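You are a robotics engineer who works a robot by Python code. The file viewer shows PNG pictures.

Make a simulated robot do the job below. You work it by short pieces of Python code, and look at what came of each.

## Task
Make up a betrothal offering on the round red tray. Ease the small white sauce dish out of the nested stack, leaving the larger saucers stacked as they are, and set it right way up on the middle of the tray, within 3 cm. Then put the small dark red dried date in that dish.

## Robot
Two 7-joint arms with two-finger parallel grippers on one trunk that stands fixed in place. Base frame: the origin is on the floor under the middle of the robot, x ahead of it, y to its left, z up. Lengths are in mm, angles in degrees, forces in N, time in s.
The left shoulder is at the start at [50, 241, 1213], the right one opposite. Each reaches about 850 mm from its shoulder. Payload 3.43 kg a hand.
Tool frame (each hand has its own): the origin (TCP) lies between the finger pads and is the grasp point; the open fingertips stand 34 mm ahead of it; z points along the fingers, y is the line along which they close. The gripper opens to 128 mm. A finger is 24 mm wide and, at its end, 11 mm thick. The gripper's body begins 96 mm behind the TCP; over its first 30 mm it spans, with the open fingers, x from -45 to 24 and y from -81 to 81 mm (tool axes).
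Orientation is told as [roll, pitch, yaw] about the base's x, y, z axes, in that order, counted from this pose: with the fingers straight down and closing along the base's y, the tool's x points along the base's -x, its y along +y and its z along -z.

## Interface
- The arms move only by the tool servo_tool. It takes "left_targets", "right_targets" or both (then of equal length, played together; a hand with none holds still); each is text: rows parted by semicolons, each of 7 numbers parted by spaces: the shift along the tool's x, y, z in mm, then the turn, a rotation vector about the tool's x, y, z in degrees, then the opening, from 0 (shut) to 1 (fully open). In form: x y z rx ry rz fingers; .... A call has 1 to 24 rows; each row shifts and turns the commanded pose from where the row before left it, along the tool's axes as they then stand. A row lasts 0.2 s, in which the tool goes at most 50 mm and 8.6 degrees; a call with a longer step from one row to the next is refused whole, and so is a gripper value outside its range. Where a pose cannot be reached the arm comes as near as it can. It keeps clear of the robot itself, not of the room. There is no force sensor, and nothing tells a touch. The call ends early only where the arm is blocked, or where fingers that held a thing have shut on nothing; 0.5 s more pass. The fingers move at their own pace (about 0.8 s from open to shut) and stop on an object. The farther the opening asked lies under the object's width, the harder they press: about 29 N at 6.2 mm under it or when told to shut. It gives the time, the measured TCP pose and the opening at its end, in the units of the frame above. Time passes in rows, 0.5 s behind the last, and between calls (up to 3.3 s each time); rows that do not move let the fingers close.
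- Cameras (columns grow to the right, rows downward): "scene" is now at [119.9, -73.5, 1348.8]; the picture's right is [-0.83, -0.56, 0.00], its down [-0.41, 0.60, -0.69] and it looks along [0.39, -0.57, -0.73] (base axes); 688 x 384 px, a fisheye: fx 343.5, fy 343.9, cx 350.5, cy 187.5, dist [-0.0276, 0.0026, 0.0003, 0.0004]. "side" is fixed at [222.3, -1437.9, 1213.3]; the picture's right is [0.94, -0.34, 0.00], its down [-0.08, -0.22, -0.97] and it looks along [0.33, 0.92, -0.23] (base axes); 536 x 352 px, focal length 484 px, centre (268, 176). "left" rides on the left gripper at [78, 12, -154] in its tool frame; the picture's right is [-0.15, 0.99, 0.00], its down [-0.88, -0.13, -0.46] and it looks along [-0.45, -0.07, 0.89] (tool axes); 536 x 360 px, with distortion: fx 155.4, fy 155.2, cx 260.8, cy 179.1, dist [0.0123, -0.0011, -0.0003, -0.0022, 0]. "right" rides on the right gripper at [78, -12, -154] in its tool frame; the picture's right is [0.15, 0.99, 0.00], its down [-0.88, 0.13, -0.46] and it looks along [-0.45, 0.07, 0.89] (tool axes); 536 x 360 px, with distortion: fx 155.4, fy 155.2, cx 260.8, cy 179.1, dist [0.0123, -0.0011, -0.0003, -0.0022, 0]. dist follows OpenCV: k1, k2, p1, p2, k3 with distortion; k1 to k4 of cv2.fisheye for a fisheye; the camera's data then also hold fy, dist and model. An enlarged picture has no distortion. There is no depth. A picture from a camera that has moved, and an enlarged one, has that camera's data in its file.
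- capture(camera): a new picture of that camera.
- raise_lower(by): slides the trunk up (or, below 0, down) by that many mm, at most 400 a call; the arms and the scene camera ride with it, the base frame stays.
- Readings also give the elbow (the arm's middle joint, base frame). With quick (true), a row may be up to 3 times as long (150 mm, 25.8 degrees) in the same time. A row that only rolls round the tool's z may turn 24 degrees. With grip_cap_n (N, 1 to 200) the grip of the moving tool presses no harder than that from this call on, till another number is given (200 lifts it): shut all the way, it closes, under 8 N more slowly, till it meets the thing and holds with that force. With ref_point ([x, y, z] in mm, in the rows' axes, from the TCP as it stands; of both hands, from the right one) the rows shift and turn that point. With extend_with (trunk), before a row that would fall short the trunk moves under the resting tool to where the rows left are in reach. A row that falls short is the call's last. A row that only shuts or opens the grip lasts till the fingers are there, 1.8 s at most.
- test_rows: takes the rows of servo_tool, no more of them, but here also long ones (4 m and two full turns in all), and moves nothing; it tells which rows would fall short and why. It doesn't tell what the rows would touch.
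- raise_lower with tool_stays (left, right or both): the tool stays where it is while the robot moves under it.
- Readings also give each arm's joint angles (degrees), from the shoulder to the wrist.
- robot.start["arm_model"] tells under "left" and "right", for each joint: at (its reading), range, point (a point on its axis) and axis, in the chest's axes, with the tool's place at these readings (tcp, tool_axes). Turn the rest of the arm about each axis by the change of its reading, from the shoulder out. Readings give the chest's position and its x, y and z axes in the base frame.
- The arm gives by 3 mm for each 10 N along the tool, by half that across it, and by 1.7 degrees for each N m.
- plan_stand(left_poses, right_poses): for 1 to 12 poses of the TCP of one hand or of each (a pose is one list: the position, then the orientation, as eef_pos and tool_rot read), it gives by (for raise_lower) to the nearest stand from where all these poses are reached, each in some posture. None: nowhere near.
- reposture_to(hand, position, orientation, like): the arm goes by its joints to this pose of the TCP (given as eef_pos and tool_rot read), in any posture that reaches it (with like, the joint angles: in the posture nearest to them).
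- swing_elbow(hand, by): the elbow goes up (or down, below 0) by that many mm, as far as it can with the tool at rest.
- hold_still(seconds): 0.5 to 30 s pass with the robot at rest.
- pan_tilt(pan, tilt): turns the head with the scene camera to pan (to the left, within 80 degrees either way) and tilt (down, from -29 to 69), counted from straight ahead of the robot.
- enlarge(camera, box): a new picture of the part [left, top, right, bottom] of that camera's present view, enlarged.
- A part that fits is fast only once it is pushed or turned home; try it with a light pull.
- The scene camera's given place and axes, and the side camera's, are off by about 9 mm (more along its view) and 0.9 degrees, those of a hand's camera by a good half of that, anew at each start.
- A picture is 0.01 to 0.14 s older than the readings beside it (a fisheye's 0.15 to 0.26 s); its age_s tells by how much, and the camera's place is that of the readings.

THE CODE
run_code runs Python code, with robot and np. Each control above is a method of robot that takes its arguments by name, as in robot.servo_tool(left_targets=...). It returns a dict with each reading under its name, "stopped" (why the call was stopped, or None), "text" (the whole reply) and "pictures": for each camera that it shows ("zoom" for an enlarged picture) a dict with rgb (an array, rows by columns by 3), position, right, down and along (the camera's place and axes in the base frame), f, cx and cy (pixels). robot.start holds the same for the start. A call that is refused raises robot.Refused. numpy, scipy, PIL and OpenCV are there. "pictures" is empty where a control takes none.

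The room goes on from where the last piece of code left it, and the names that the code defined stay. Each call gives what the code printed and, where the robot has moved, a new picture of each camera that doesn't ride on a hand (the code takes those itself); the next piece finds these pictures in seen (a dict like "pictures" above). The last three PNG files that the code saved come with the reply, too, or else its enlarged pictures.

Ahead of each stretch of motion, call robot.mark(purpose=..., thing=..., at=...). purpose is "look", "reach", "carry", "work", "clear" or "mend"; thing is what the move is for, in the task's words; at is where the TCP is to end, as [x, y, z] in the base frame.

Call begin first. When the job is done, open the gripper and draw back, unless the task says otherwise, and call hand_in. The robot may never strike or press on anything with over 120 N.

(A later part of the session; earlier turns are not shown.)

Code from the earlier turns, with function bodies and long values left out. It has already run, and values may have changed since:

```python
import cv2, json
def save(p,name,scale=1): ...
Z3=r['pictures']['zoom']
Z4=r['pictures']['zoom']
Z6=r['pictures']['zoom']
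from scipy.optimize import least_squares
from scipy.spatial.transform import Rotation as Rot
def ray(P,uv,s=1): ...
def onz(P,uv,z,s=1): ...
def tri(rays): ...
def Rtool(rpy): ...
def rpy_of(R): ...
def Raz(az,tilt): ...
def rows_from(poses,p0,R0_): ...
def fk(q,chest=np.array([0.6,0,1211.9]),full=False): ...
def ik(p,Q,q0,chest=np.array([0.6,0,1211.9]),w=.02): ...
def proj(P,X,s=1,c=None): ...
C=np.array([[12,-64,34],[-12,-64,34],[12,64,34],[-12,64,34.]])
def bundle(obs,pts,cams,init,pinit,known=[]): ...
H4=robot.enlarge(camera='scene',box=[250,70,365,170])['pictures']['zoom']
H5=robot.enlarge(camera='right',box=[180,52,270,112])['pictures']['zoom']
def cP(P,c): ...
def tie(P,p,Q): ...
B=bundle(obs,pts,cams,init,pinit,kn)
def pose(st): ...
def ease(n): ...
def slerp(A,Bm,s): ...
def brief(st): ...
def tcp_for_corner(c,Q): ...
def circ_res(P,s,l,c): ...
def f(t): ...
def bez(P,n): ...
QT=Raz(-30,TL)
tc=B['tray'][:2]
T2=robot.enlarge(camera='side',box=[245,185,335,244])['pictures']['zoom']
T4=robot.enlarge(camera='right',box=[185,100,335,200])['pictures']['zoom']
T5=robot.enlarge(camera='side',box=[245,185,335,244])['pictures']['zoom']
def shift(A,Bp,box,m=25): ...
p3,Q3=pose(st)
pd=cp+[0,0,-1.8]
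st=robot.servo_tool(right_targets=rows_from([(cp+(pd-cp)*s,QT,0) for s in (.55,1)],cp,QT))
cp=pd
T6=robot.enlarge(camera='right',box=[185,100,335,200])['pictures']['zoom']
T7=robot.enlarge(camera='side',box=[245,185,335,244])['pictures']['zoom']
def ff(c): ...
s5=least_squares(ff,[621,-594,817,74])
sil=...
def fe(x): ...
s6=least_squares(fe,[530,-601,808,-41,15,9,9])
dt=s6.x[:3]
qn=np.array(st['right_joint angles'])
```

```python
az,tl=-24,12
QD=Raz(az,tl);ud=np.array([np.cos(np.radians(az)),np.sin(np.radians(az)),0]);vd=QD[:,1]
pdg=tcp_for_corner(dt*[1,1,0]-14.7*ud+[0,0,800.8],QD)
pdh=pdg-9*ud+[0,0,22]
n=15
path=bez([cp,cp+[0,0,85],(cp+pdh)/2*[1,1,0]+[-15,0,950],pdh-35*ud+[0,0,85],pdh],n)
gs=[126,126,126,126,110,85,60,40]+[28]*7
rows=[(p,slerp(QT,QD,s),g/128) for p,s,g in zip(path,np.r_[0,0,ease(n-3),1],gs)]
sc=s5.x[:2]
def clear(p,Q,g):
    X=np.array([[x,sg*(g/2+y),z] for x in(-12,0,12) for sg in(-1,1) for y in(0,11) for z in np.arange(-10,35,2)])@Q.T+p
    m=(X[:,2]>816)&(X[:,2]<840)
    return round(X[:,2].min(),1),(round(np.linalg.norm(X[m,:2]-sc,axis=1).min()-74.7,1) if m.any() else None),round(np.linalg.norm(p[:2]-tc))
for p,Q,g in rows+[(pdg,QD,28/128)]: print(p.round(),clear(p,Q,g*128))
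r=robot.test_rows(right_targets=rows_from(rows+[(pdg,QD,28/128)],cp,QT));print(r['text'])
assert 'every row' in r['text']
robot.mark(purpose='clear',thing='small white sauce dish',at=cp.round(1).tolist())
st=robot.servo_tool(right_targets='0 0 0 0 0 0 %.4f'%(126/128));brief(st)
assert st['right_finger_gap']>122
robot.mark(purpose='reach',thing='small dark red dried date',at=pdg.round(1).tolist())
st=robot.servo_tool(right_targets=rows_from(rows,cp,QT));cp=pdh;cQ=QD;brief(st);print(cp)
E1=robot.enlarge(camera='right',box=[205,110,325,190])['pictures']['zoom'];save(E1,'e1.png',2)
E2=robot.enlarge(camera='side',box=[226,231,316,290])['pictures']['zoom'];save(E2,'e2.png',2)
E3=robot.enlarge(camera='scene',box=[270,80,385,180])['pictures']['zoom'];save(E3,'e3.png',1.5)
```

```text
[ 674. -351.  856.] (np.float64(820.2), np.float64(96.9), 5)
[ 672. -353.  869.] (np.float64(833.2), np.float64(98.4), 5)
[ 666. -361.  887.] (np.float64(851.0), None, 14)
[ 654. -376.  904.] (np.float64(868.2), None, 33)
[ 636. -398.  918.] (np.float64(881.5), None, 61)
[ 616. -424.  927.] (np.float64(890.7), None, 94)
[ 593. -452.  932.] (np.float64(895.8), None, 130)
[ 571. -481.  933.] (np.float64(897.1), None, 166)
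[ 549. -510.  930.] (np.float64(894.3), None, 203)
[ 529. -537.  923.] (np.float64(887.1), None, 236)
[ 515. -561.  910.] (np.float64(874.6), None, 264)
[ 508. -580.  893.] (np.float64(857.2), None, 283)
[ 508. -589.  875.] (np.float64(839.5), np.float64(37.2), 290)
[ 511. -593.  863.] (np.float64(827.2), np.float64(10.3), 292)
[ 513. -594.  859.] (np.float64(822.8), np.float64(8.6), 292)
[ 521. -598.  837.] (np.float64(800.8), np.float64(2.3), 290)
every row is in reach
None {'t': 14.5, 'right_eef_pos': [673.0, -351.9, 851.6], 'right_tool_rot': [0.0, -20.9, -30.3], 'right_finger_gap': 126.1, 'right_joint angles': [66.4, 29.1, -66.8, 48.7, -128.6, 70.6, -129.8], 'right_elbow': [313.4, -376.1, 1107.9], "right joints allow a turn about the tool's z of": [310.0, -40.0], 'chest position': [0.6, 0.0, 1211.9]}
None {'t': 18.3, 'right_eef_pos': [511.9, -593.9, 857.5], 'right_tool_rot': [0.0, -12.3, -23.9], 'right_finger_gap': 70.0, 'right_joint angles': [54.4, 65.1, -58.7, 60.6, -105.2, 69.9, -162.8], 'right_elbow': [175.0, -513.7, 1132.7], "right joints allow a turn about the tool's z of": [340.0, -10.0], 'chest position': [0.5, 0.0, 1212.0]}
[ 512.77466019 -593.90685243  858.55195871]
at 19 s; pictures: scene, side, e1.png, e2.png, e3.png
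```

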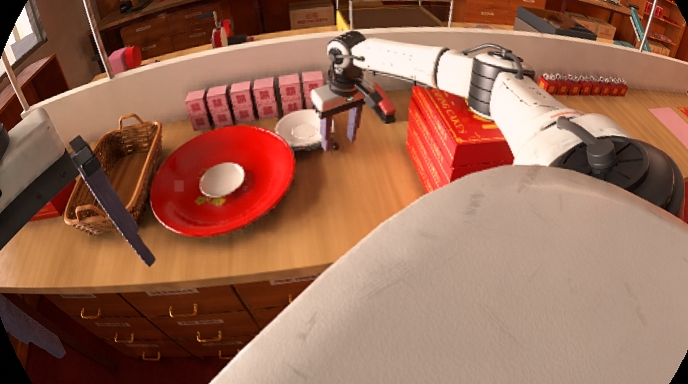

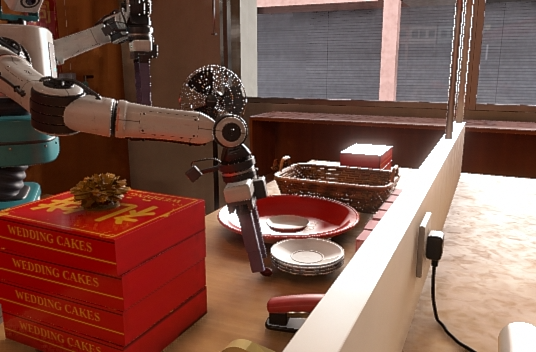

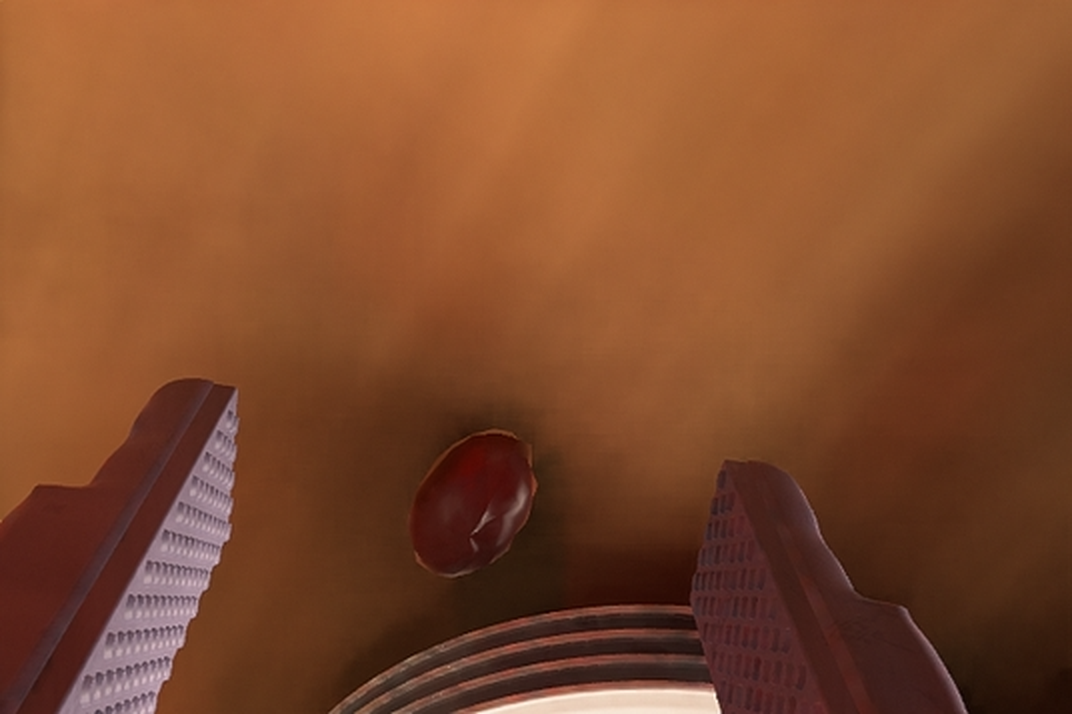

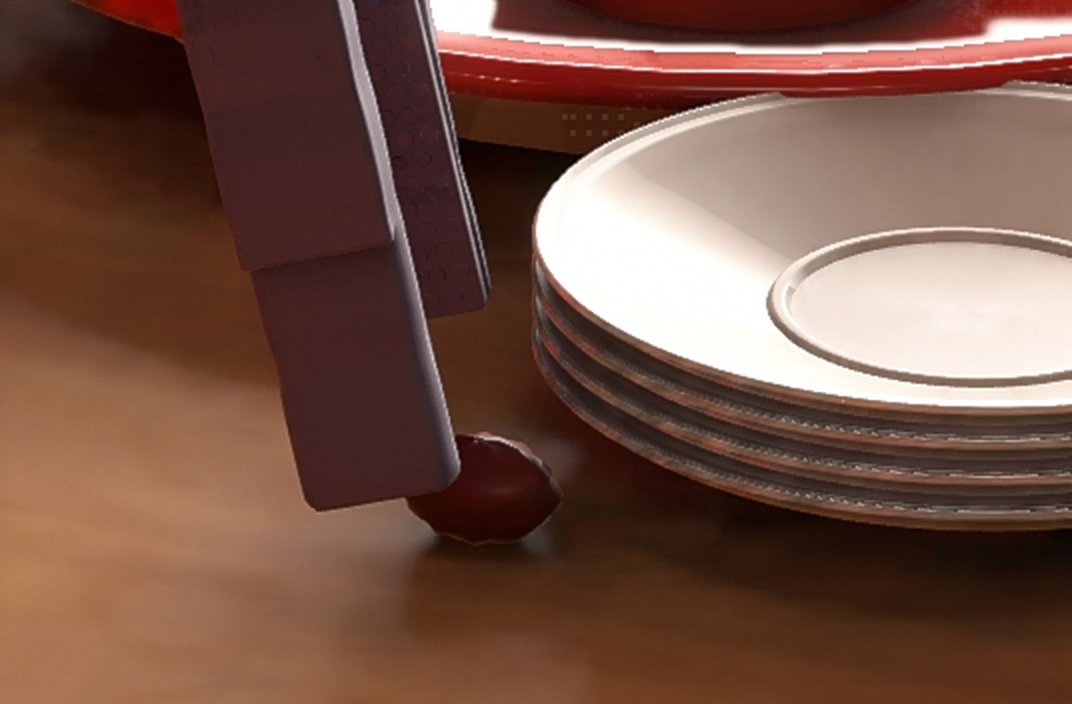

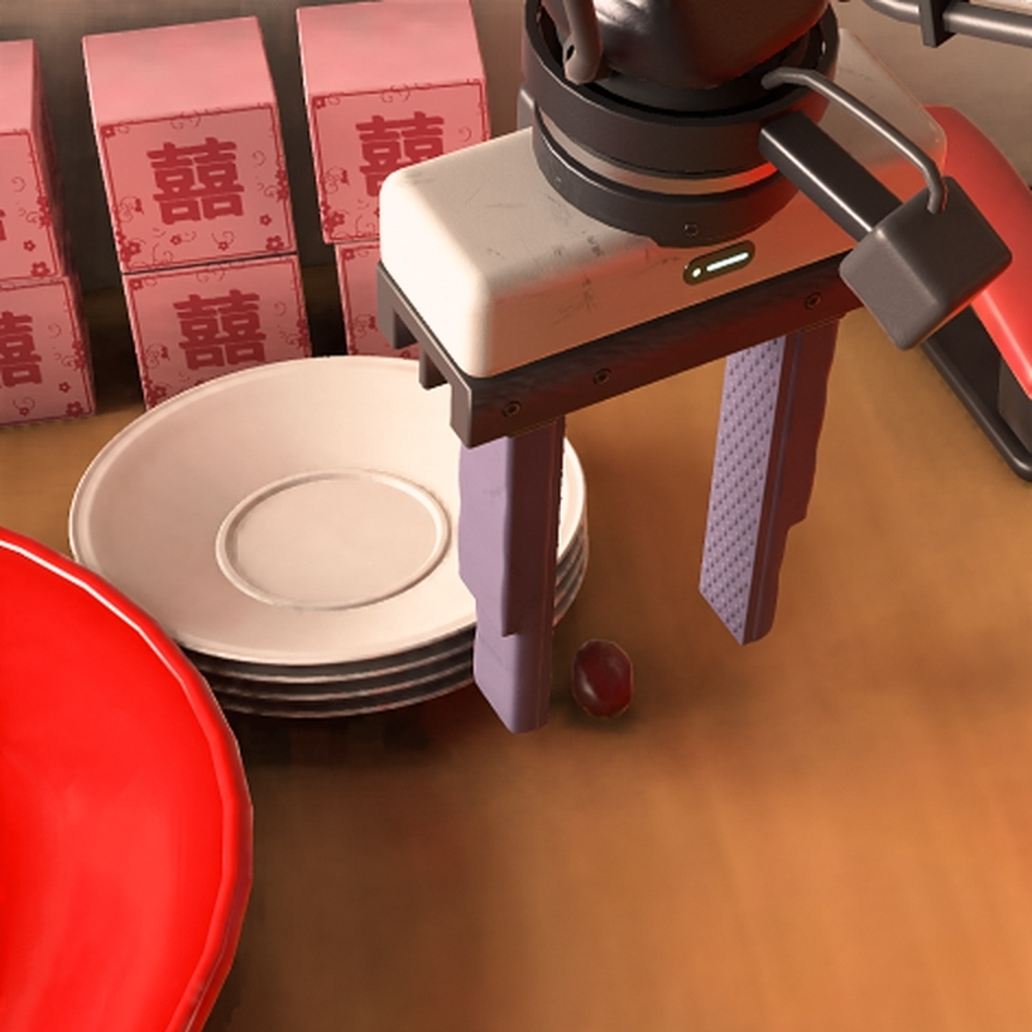

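```python
print(st['text'])
r=robot.enlarge(camera='right',box=[205,110,325,190]);print(r['text']);E4=r['pictures']['zoom'];save(E4,'e4.png',2)
p4,Q4=pose(st);tie(E1,p4,Q4);tie(E4,p4,Q4)
C4=p4+(C*[1,35/64,1])@Q4.T
print(proj(E1,C4,2,B['right']).round(), proj(E2,C4,2,B['side']).round(), proj(E3,C4,1.5,B['scene']).round())
print(proj(E1,dt,2,B['right']).round(), proj(E2,dt,2,B['side']).round(), proj(E3,dt,1.5,B['scene']).round())
```

```text
t: 18.3
left_eef_pos: [371.2, -23.2, 1127.4]
left_tool_rot: [-0.1, 0.0, 0.0]
left_finger_gap: 128.0
left_joint angles: [110.7, 9.3, -85.1, 94.4, -68.9, 96.2, -92.8]
left_elbow: [338.9, 269.8, 1321.5]
right_eef_pos: [511.9, -593.9, 857.5]
right_tool_rot: [0.0, -12.3, -23.9]
right_finger_gap: 70.0
right_joint angles: [54.4, 65.1, -58.7, 60.6, -105.2, 69.9, -162.8]
right_elbow: [175.0, -513.7, 1132.7]
right joints allow a turn about the tool's z of: [340.0, -10.0]
trunk travel left (down, up): [-384.0, 17.0]
chest position: [0.5, 0.0, 1212.0]
chest axes: [[1.0, 0.0, 0.0001], [0.0, 1.0, 0.0], [-0.0001, 0.0, 1.0]]
head pan, tilt: [-55.8, 46.6]
4.47 times; it has an f, cx and cy of its own
[[244. 386.]
 [232. 537.]
 [721. 457.]
 [686. 602.]] [[315. 497.]
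 [461. 471.]
 [354. 324.]
 [490. 299.]] [[749. 644.]
 [706. 586.]
 [533. 729.]
 [491. 669.]]
[[469. 505.]] [[482. 487.]] [[600. 678.]]
at 20 s; pictures: e4.png
```

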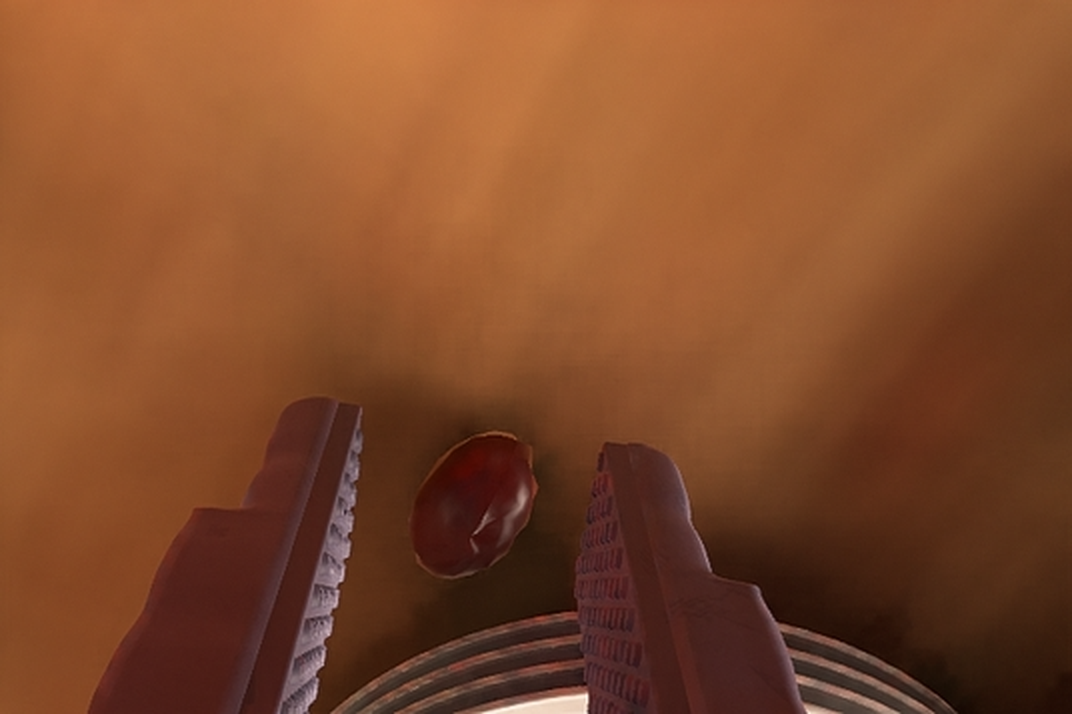

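```python
pdg2=pdg+1.0*vd+0.3*ud
st=robot.servo_tool(right_targets=rows_from([(cp+(pdg2-cp)*s,QD,28/128) for s in ease(5)],cp,QD));cp=pdg2;brief(st);print(cp)
assert st['stopped'] is None
st=robot.servo_tool(right_targets='0 0 0 0 0 0 0',grip_cap_n=9);brief(st)
E5=robot.enlarge(camera='right',box=[205,110,325,190])['pictures']['zoom'];save(E5,'e5.png',2)
E6=robot.enlarge(camera='side',box=[226,231,316,290])['pictures']['zoom'];save(E6,'e6.png',2)
E7=robot.enlarge(camera='scene',box=[270,80,385,180])['pictures']['zoom'];save(E7,'e7.png',1.5)
```

```text
None {'t': 21.6, 'right_eef_pos': [521.6, -596.7, 837.1], 'right_tool_rot': [-0.2, -12.0, -23.9], 'right_finger_gap': 27.2, 'right_joint angles': [54.6, 61.1, -59.2, 54.1, -105.9, 68.1, -165.6], 'right_elbow': [190.0, -501.4, 1125.6], "right joints allow a turn about the tool's z of": [340.0, 0.0], 'chest position': [0.7, 0.0, 1212.0]}
[ 521.67736959 -596.77595776  836.55195871]
None {'t': 23.2, 'right_eef_pos': [521.4, -596.9, 837.1], 'right_tool_rot': [-0.2, -12.0, -23.9], 'right_finger_gap': 16.1, 'right_joint angles': [54.6, 61.1, -59.2, 54.1, -105.9, 68.1, -165.6], 'right_elbow': [190.0, -501.4, 1125.6], "right joints allow a turn about the tool's z of": [340.0, 0.0], 'chest position': [0.6, 0.0, 1212.0]}
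at 23 s; pictures: scene, side, e5.png, e6.png, e7.png
```

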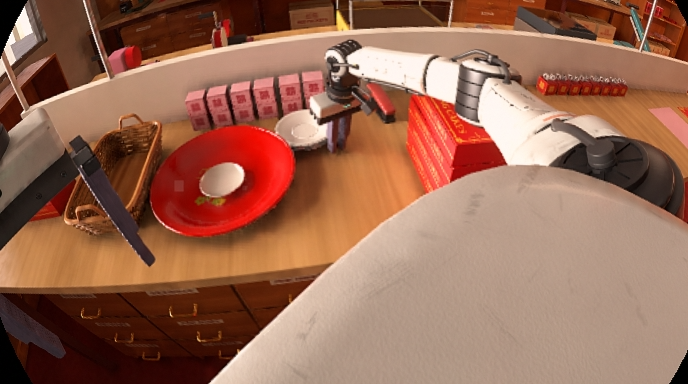

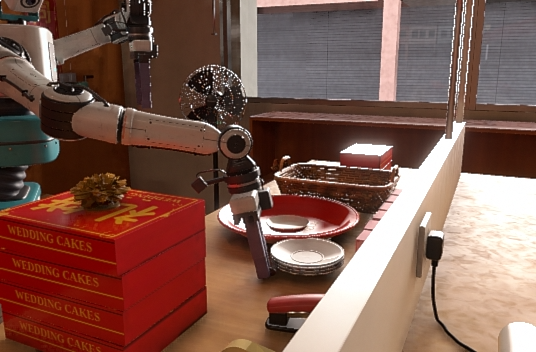

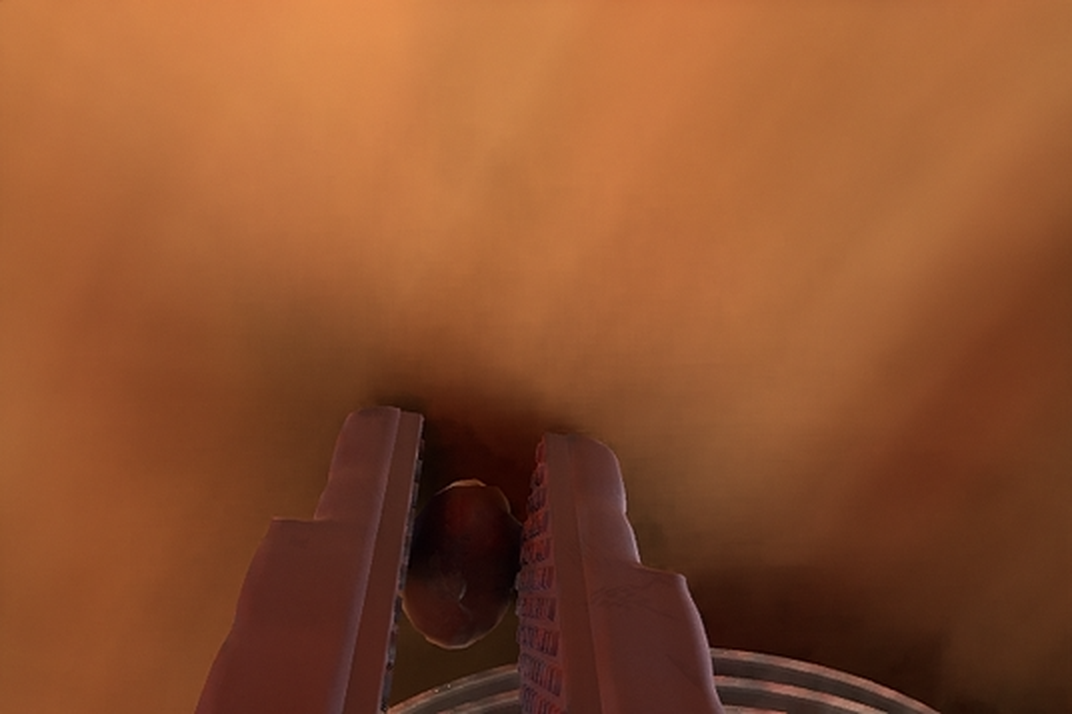

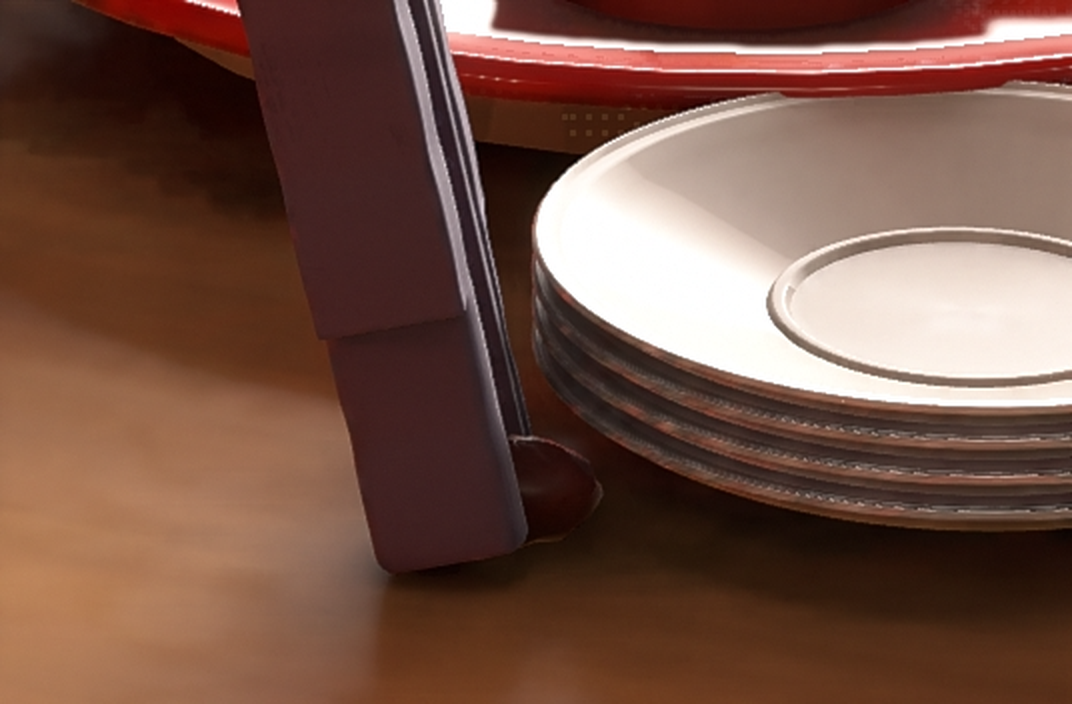

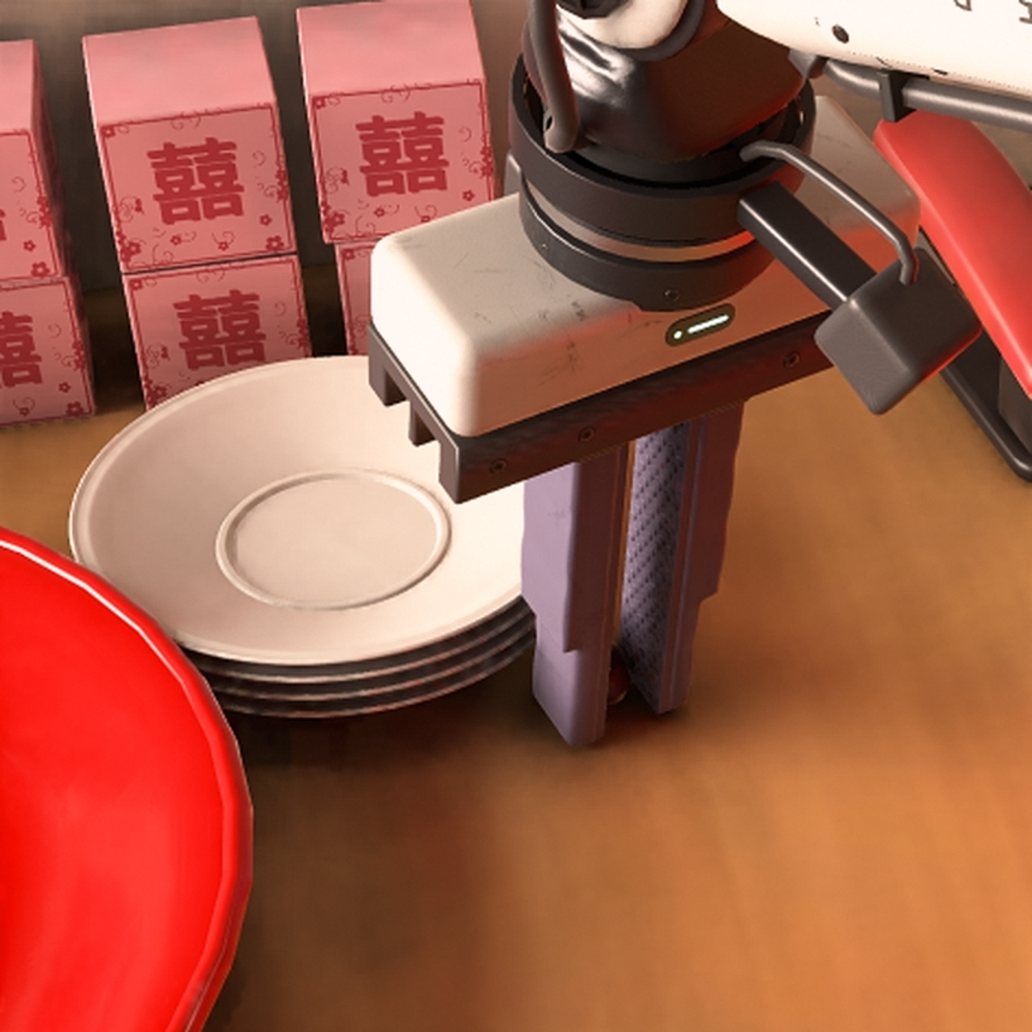

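```python
E8=robot.enlarge(camera='right',box=[205,110,325,190])['pictures']['zoom'];save(E8,'e8.png',2)
E9=robot.enlarge(camera='side',box=[226,231,316,290])['pictures']['zoom'];save(E9,'e9.png',2)
print(shift(E5,E8,(410,470,520,650),20),shift(E6,E9,(525,430,615,550)))
```

```text
(array([0, 0]), 1.0) (array([0, 0]), 1.0)
at 23 s; pictures: e8.png, e9.png
```

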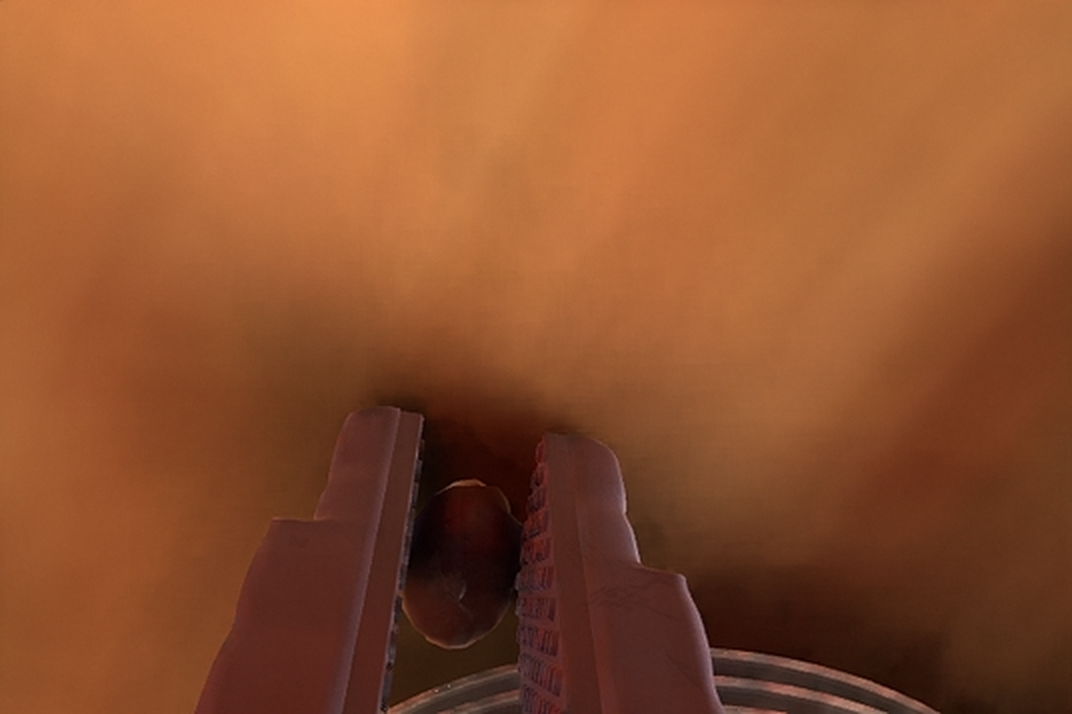

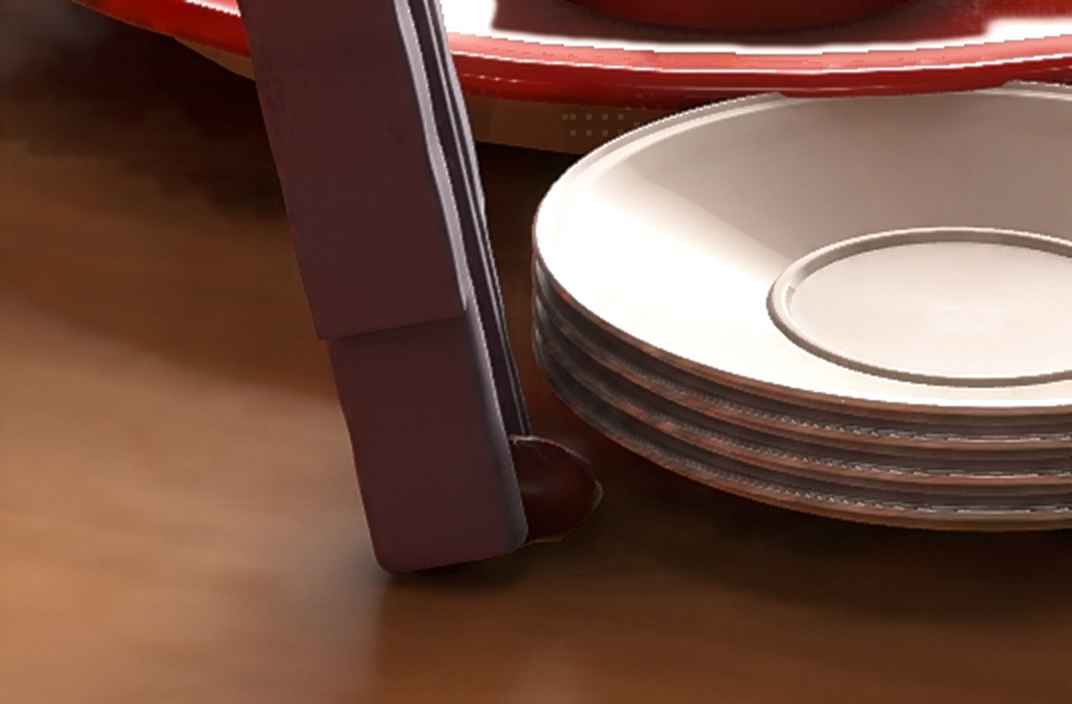

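```python
pb=cp-13*ud+[0,0,11]
robot.mark(purpose='carry',thing='small dark red dried date',at=pb.round(1).tolist())
path=bez([cp,cp-9*ud+[0,0,3],pb],4)
st=robot.servo_tool(right_targets=rows_from([(p,QD,0) for p in path],cp,QD));cp=pb;brief(st);print(cp)
E10=robot.enlarge(camera='right',box=[205,110,325,190])['pictures']['zoom'];save(E10,'e10.png',2)
E11=robot.enlarge(camera='side',box=[226,231,316,290])['pictures']['zoom'];save(E11,'e11.png',2)
print(shift(E8,E10,(410,470,520,650),20))
T8=robot.enlarge(camera='side',box=[245,185,335,244])['pictures']['zoom'];save(T8,'t8.png',2)
```

```text
None {'t': 24.5, 'right_eef_pos': [509.2, -591.0, 847.7], 'right_tool_rot': [-0.2, -12.0, -23.9], 'right_finger_gap': 16.1, 'right_joint angles': [53.3, 64.9, -59.0, 60.8, -105.4, 68.9, -162.3], 'right_elbow': [174.5, -514.5, 1129.1], "right joints allow a turn about the tool's z of": [340.0, -10.0], 'chest position': [0.7, 0.0, 1212.0]}
[ 509.80127864 -591.4883814   847.55195871]
(array([ 0, -1]), 0.46)
at 24 s; pictures: scene, side, e10.png, e11.png, t8.png
```

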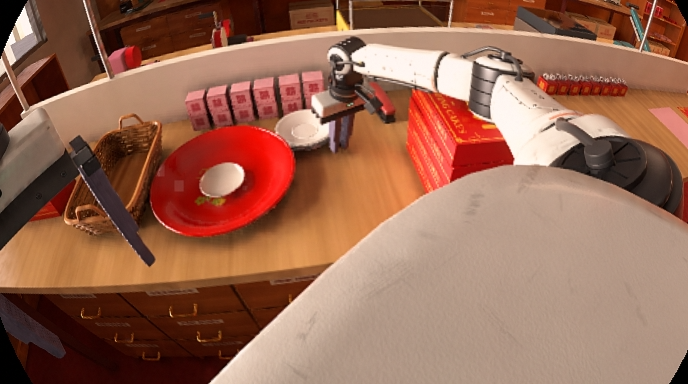

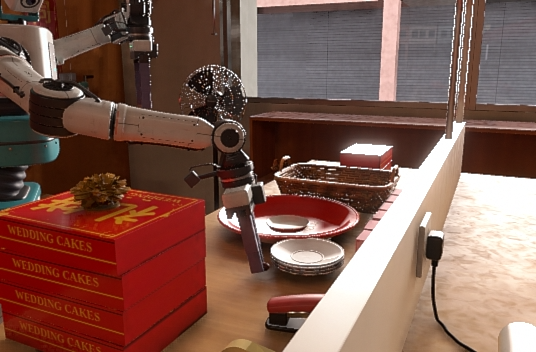

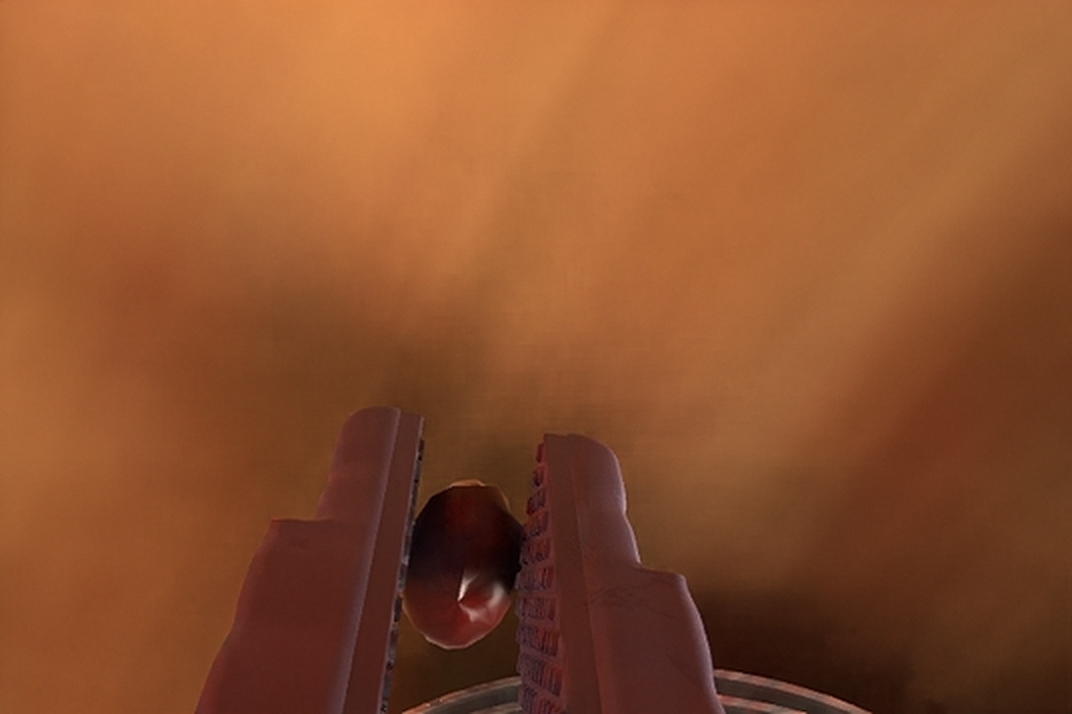

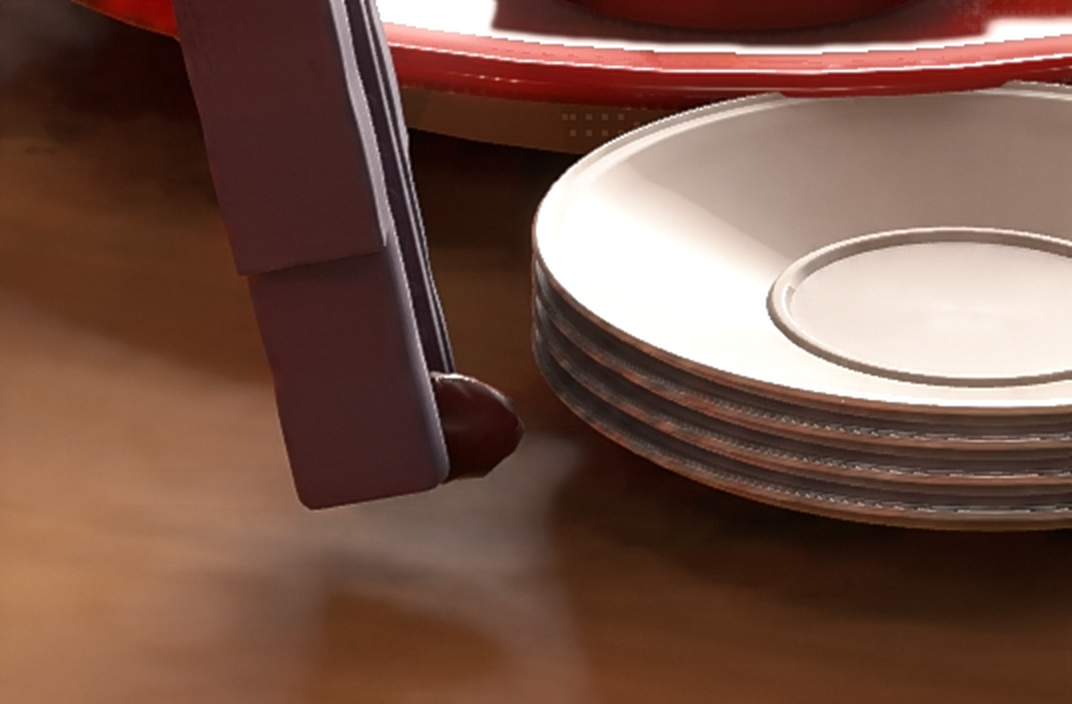

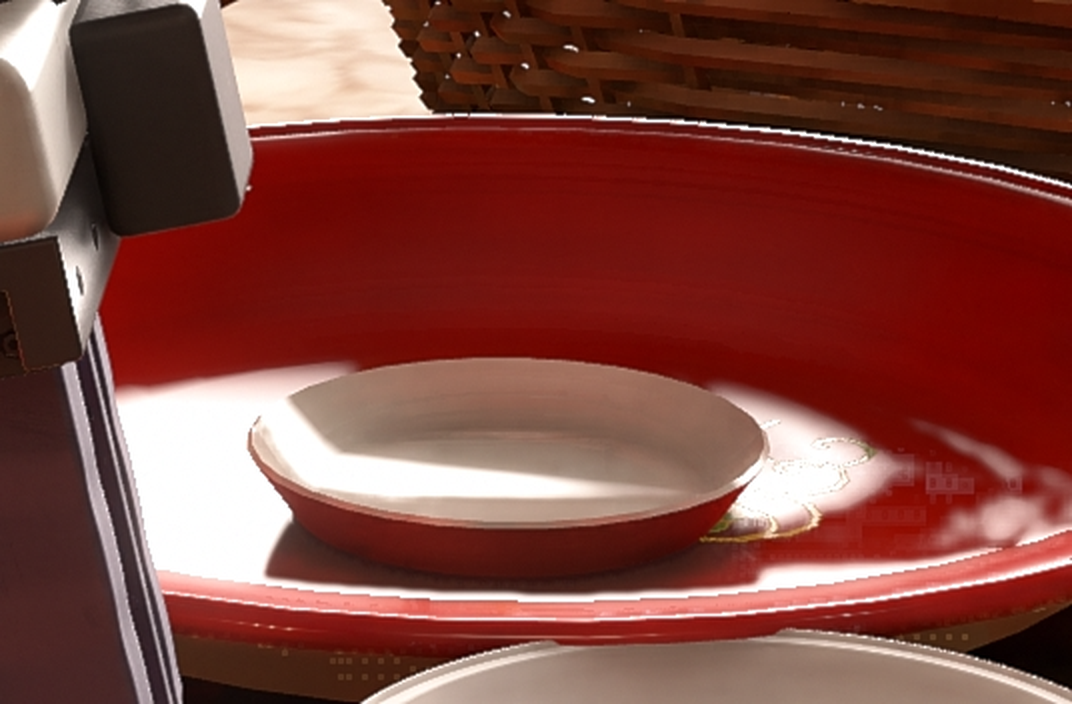

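```python
T9=robot.enlarge(camera='scene',box=[130,100,330,250])['pictures']['zoom']
def ff(c): return circ_res(cP(T8,B['side']),2,[(248,438),(300,392),(400,365),(510,358),(640,371),(730,400),(768,445),(720,494),(620,520),(500,528),(380,516),(290,486)],np.r_[c,55.6])
s7=least_squares(lambda c:np.r_[ff(c),(c[1]+354.5)/1.5],[677,-354,816]);print(s7.x)
pe=np.r_[s7.x[:2],843.0]-14*ud
n=16
path=bez([cp,cp-18*ud+[0,0,80],(cp+pe)/2*[1,1,0]+[-25,0,955],pe*[1,1,0]+[0,0,940],pe],n)
rows=[(p,QD,0) for p in path]
for p in path:
    d=p+15.7*ud-[0,0,38];print(d.round(),round(np.linalg.norm(d[:2]-sc)),round(np.linalg.norm(d[:2]-tc)))
r=robot.test_rows(right_targets=rows_from(rows,cp,QD));print(r['text'])
assert 'every row' in r['text'] and abs(s7.x[2]-816.3)<1.5
robot.mark(purpose='carry',thing='small dark red dried date',at=pe.round(1).tolist())
st=robot.servo_tool(right_targets=rows_from(rows,cp,QD));cp=pe;brief(st);print(cp)
K1=robot.enlarge(camera='right',box=[205,110,325,190])['pictures']['zoom'];save(K1,'k1.png',2)
K2=robot.enlarge(camera='side',box=[245,185,335,244])['pictures']['zoom'];save(K2,'k2.png',2)
K3=robot.enlarge(camera='scene',box=[170,130,275,225])['pictures']['zoom'];save(K3,'k3.png',1.5)
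```

```text
[ 677.46130519 -354.48661424  815.78956127]
[ 523. -597.  814.] 99 289
[ 522. -595.  825.] 100 287
[ 523. -587.  842.] 99 280
[ 529. -572.  859.] 96 265
[ 540. -551.  874.] 93 241
[ 555. -525.  884.] 97 211
[ 573. -497.  891.] 109 178
[ 592. -469.  893.] 129 144
[ 612. -441.  891.] 154 109
[ 632. -414.  884.] 181 76
[ 650. -391.  872.] 206 47
[ 664. -373.  857.] 226 24
[ 674. -362.  838.] 239 9
[ 678. -357.  821.] 245 3
[ 679. -355.  809.] 246 2
[ 679. -355.  805.] 246 2
every row is in reach
None {'t': 28.0, 'right_eef_pos': [663.2, -349.2, 845.4], 'right_tool_rot': [0.1, -12.1, -24.0], 'right_finger_gap': 16.5, 'right_joint angles': [69.0, 25.1, -65.5, 36.6, -120.0, 73.3, -146.1], 'right_elbow': [322.4, -357.5, 1114.5], "right joints allow a turn about the tool's z of": [330.0, -20.0], 'chest position': [0.2, 0.2, 1212.0]}
[ 664.67166878 -348.79230123  843.        ]
at 28 s; pictures: scene, side, k1.png, k2.png, k3.png
```

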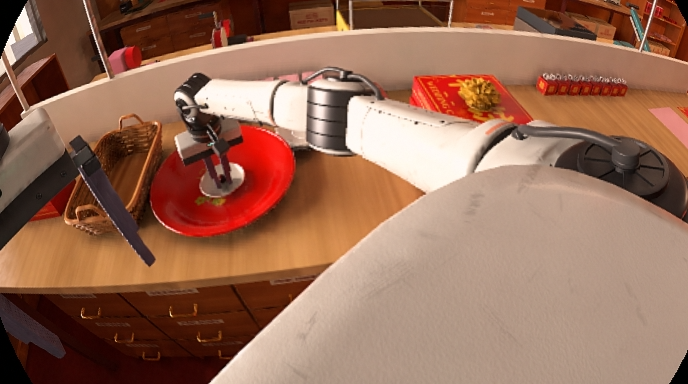

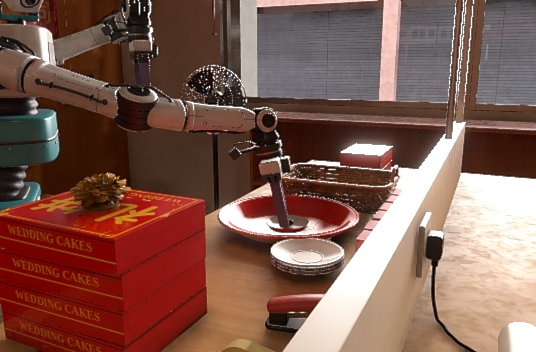

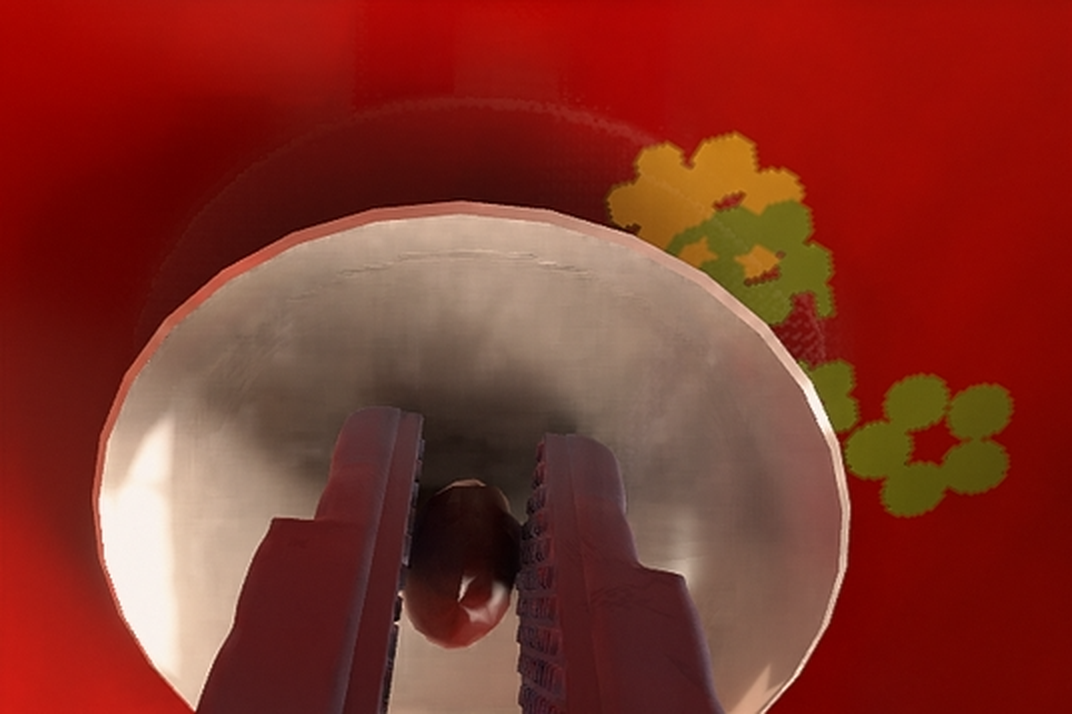

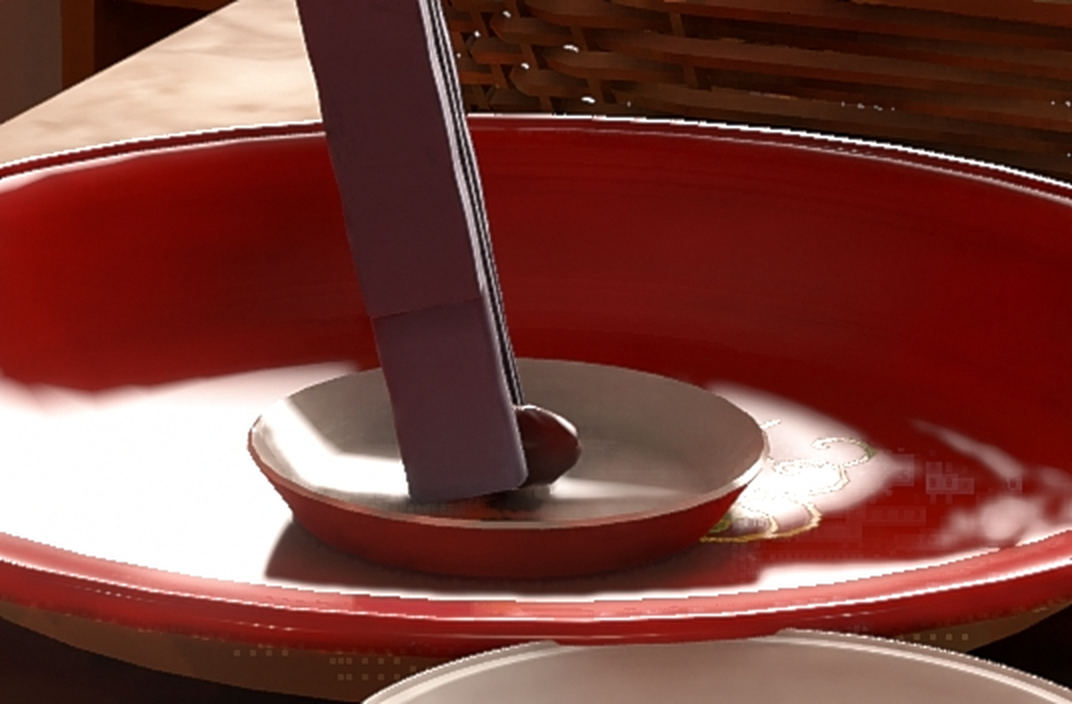

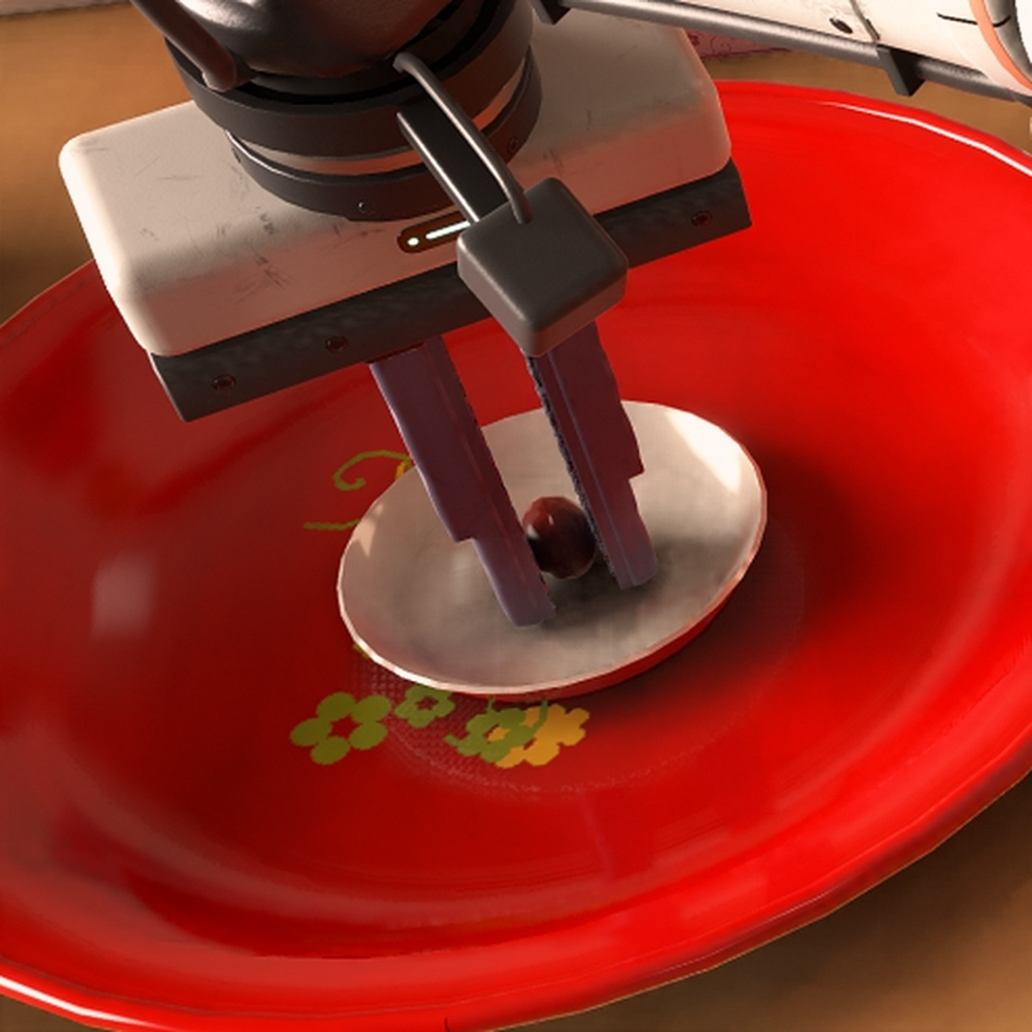

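```python
K4=robot.enlarge(camera='side',box=[245,185,335,244])['pictures']['zoom'];save(K4,'k4.png',2)
K5=robot.enlarge(camera='right',box=[205,110,325,190])['pictures']['zoom'];save(K5,'k5.png',2)
print(shift(K2,K4,(360,280,540,340)),shift(K1,K5,(850,370,1020,520),20),K1['position'],K5['position'])
```

```text
(array([0, 0]), 1.0) (array([0, 0]), 1.0) [ 560.  -316.4  979.5] [ 560.  -316.4  979.5]
at 28 s; pictures: k4.png, k5.png
```

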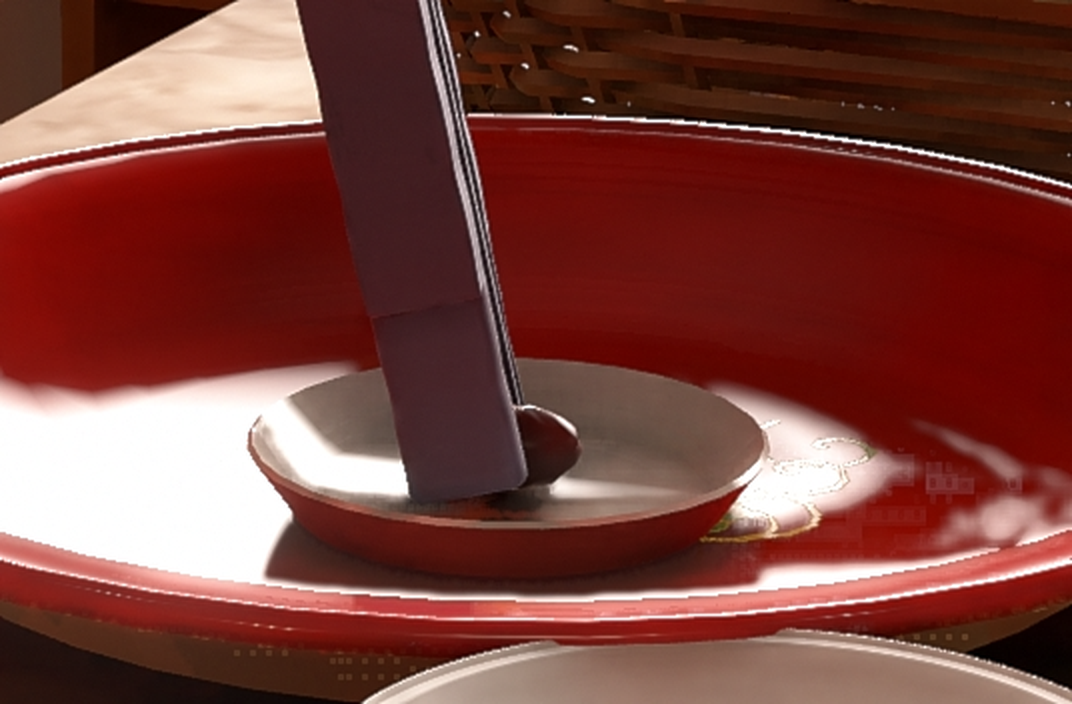

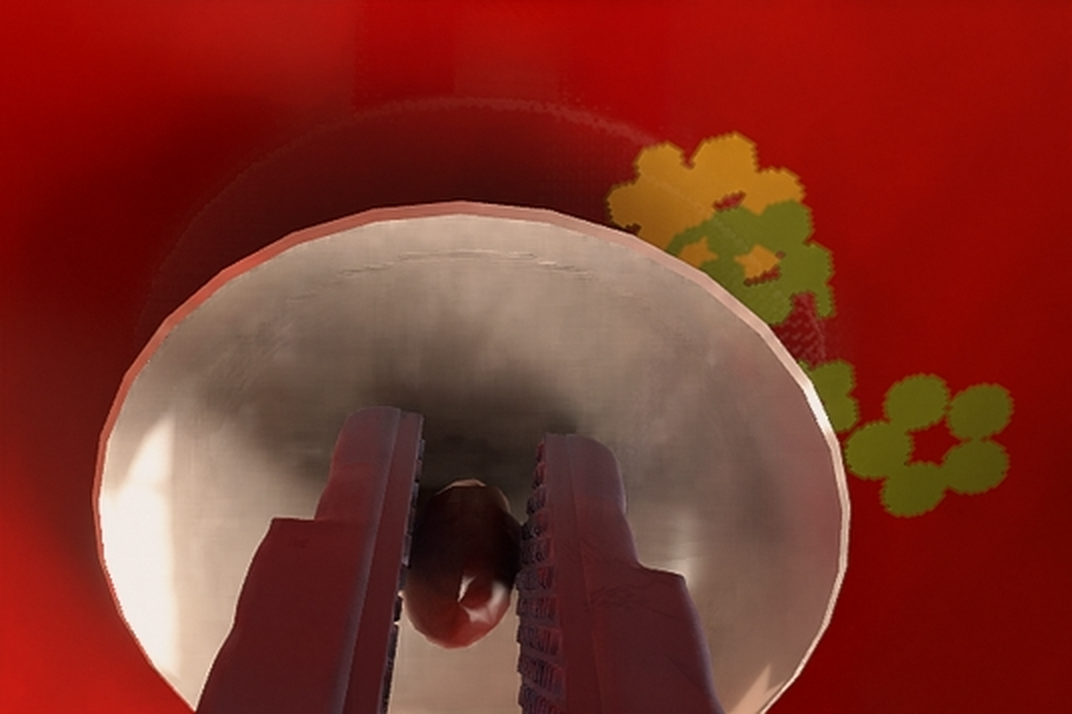

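```python
pf=cp-110*ud+[0,0,160]
robot.mark(purpose='clear',thing='small dark red dried date',at=pf.round(1).tolist())
st=robot.servo_tool(right_targets='0 0 0 0 0 0 %.4f'%(34/128));brief(st)
assert st['right_finger_gap']>30
path=bez([cp,cp-8*ud+[0,0,100],pf],9)
gs=[34,34,34,60,100,128,128,128,128]
st=robot.servo_tool(right_targets=rows_from([(p,QD,g/128) for p,g in zip(path,gs)],cp,QD));cp=pf;brief(st)
N1=robot.enlarge(camera='side',box=[208,175,368,280])['pictures']['zoom'];save(N1,'n1.png',2)
N2=robot.enlarge(camera='scene',box=[140,90,350,250])['pictures']['zoom'];save(N2,'n2.png',1.5)
N3=robot.enlarge(camera='right',box=[160,80,370,220])['pictures']['zoom'];save(N3,'n3.png',2)
```

```text
None {'t': 28.8, 'right_eef_pos': [664.3, -348.7, 843.5], 'right_tool_rot': [0.1, -12.3, -23.8], 'right_finger_gap': 34.1, 'right_joint angles': [68.9, 25.1, -65.5, 36.6, -120.0, 73.1, -146.0], 'right_elbow': [322.4, -357.5, 1114.5], "right joints allow a turn about the tool's z of": [330.0, -20.0], 'chest position': [0.5, 0.1, 1211.9]}
None {'t': 31.0, 'right_eef_pos': [563.9, -305.6, 1002.9], 'right_tool_rot': [-0.1, -12.0, -23.9], 'right_finger_gap': 127.4, 'right_joint angles': [73.2, 44.3, -60.7, 86.9, -114.2, 100.4, -121.0], 'right_elbow': [275.7, -446.1, 1153.3], "right joints allow a turn about the tool's z of": [300.0, -50.0], 'chest position': [-0.7, 0.4, 1210.5]}
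at 31 s; pictures: scene, side, n1.png, n2.png, n3.png
```

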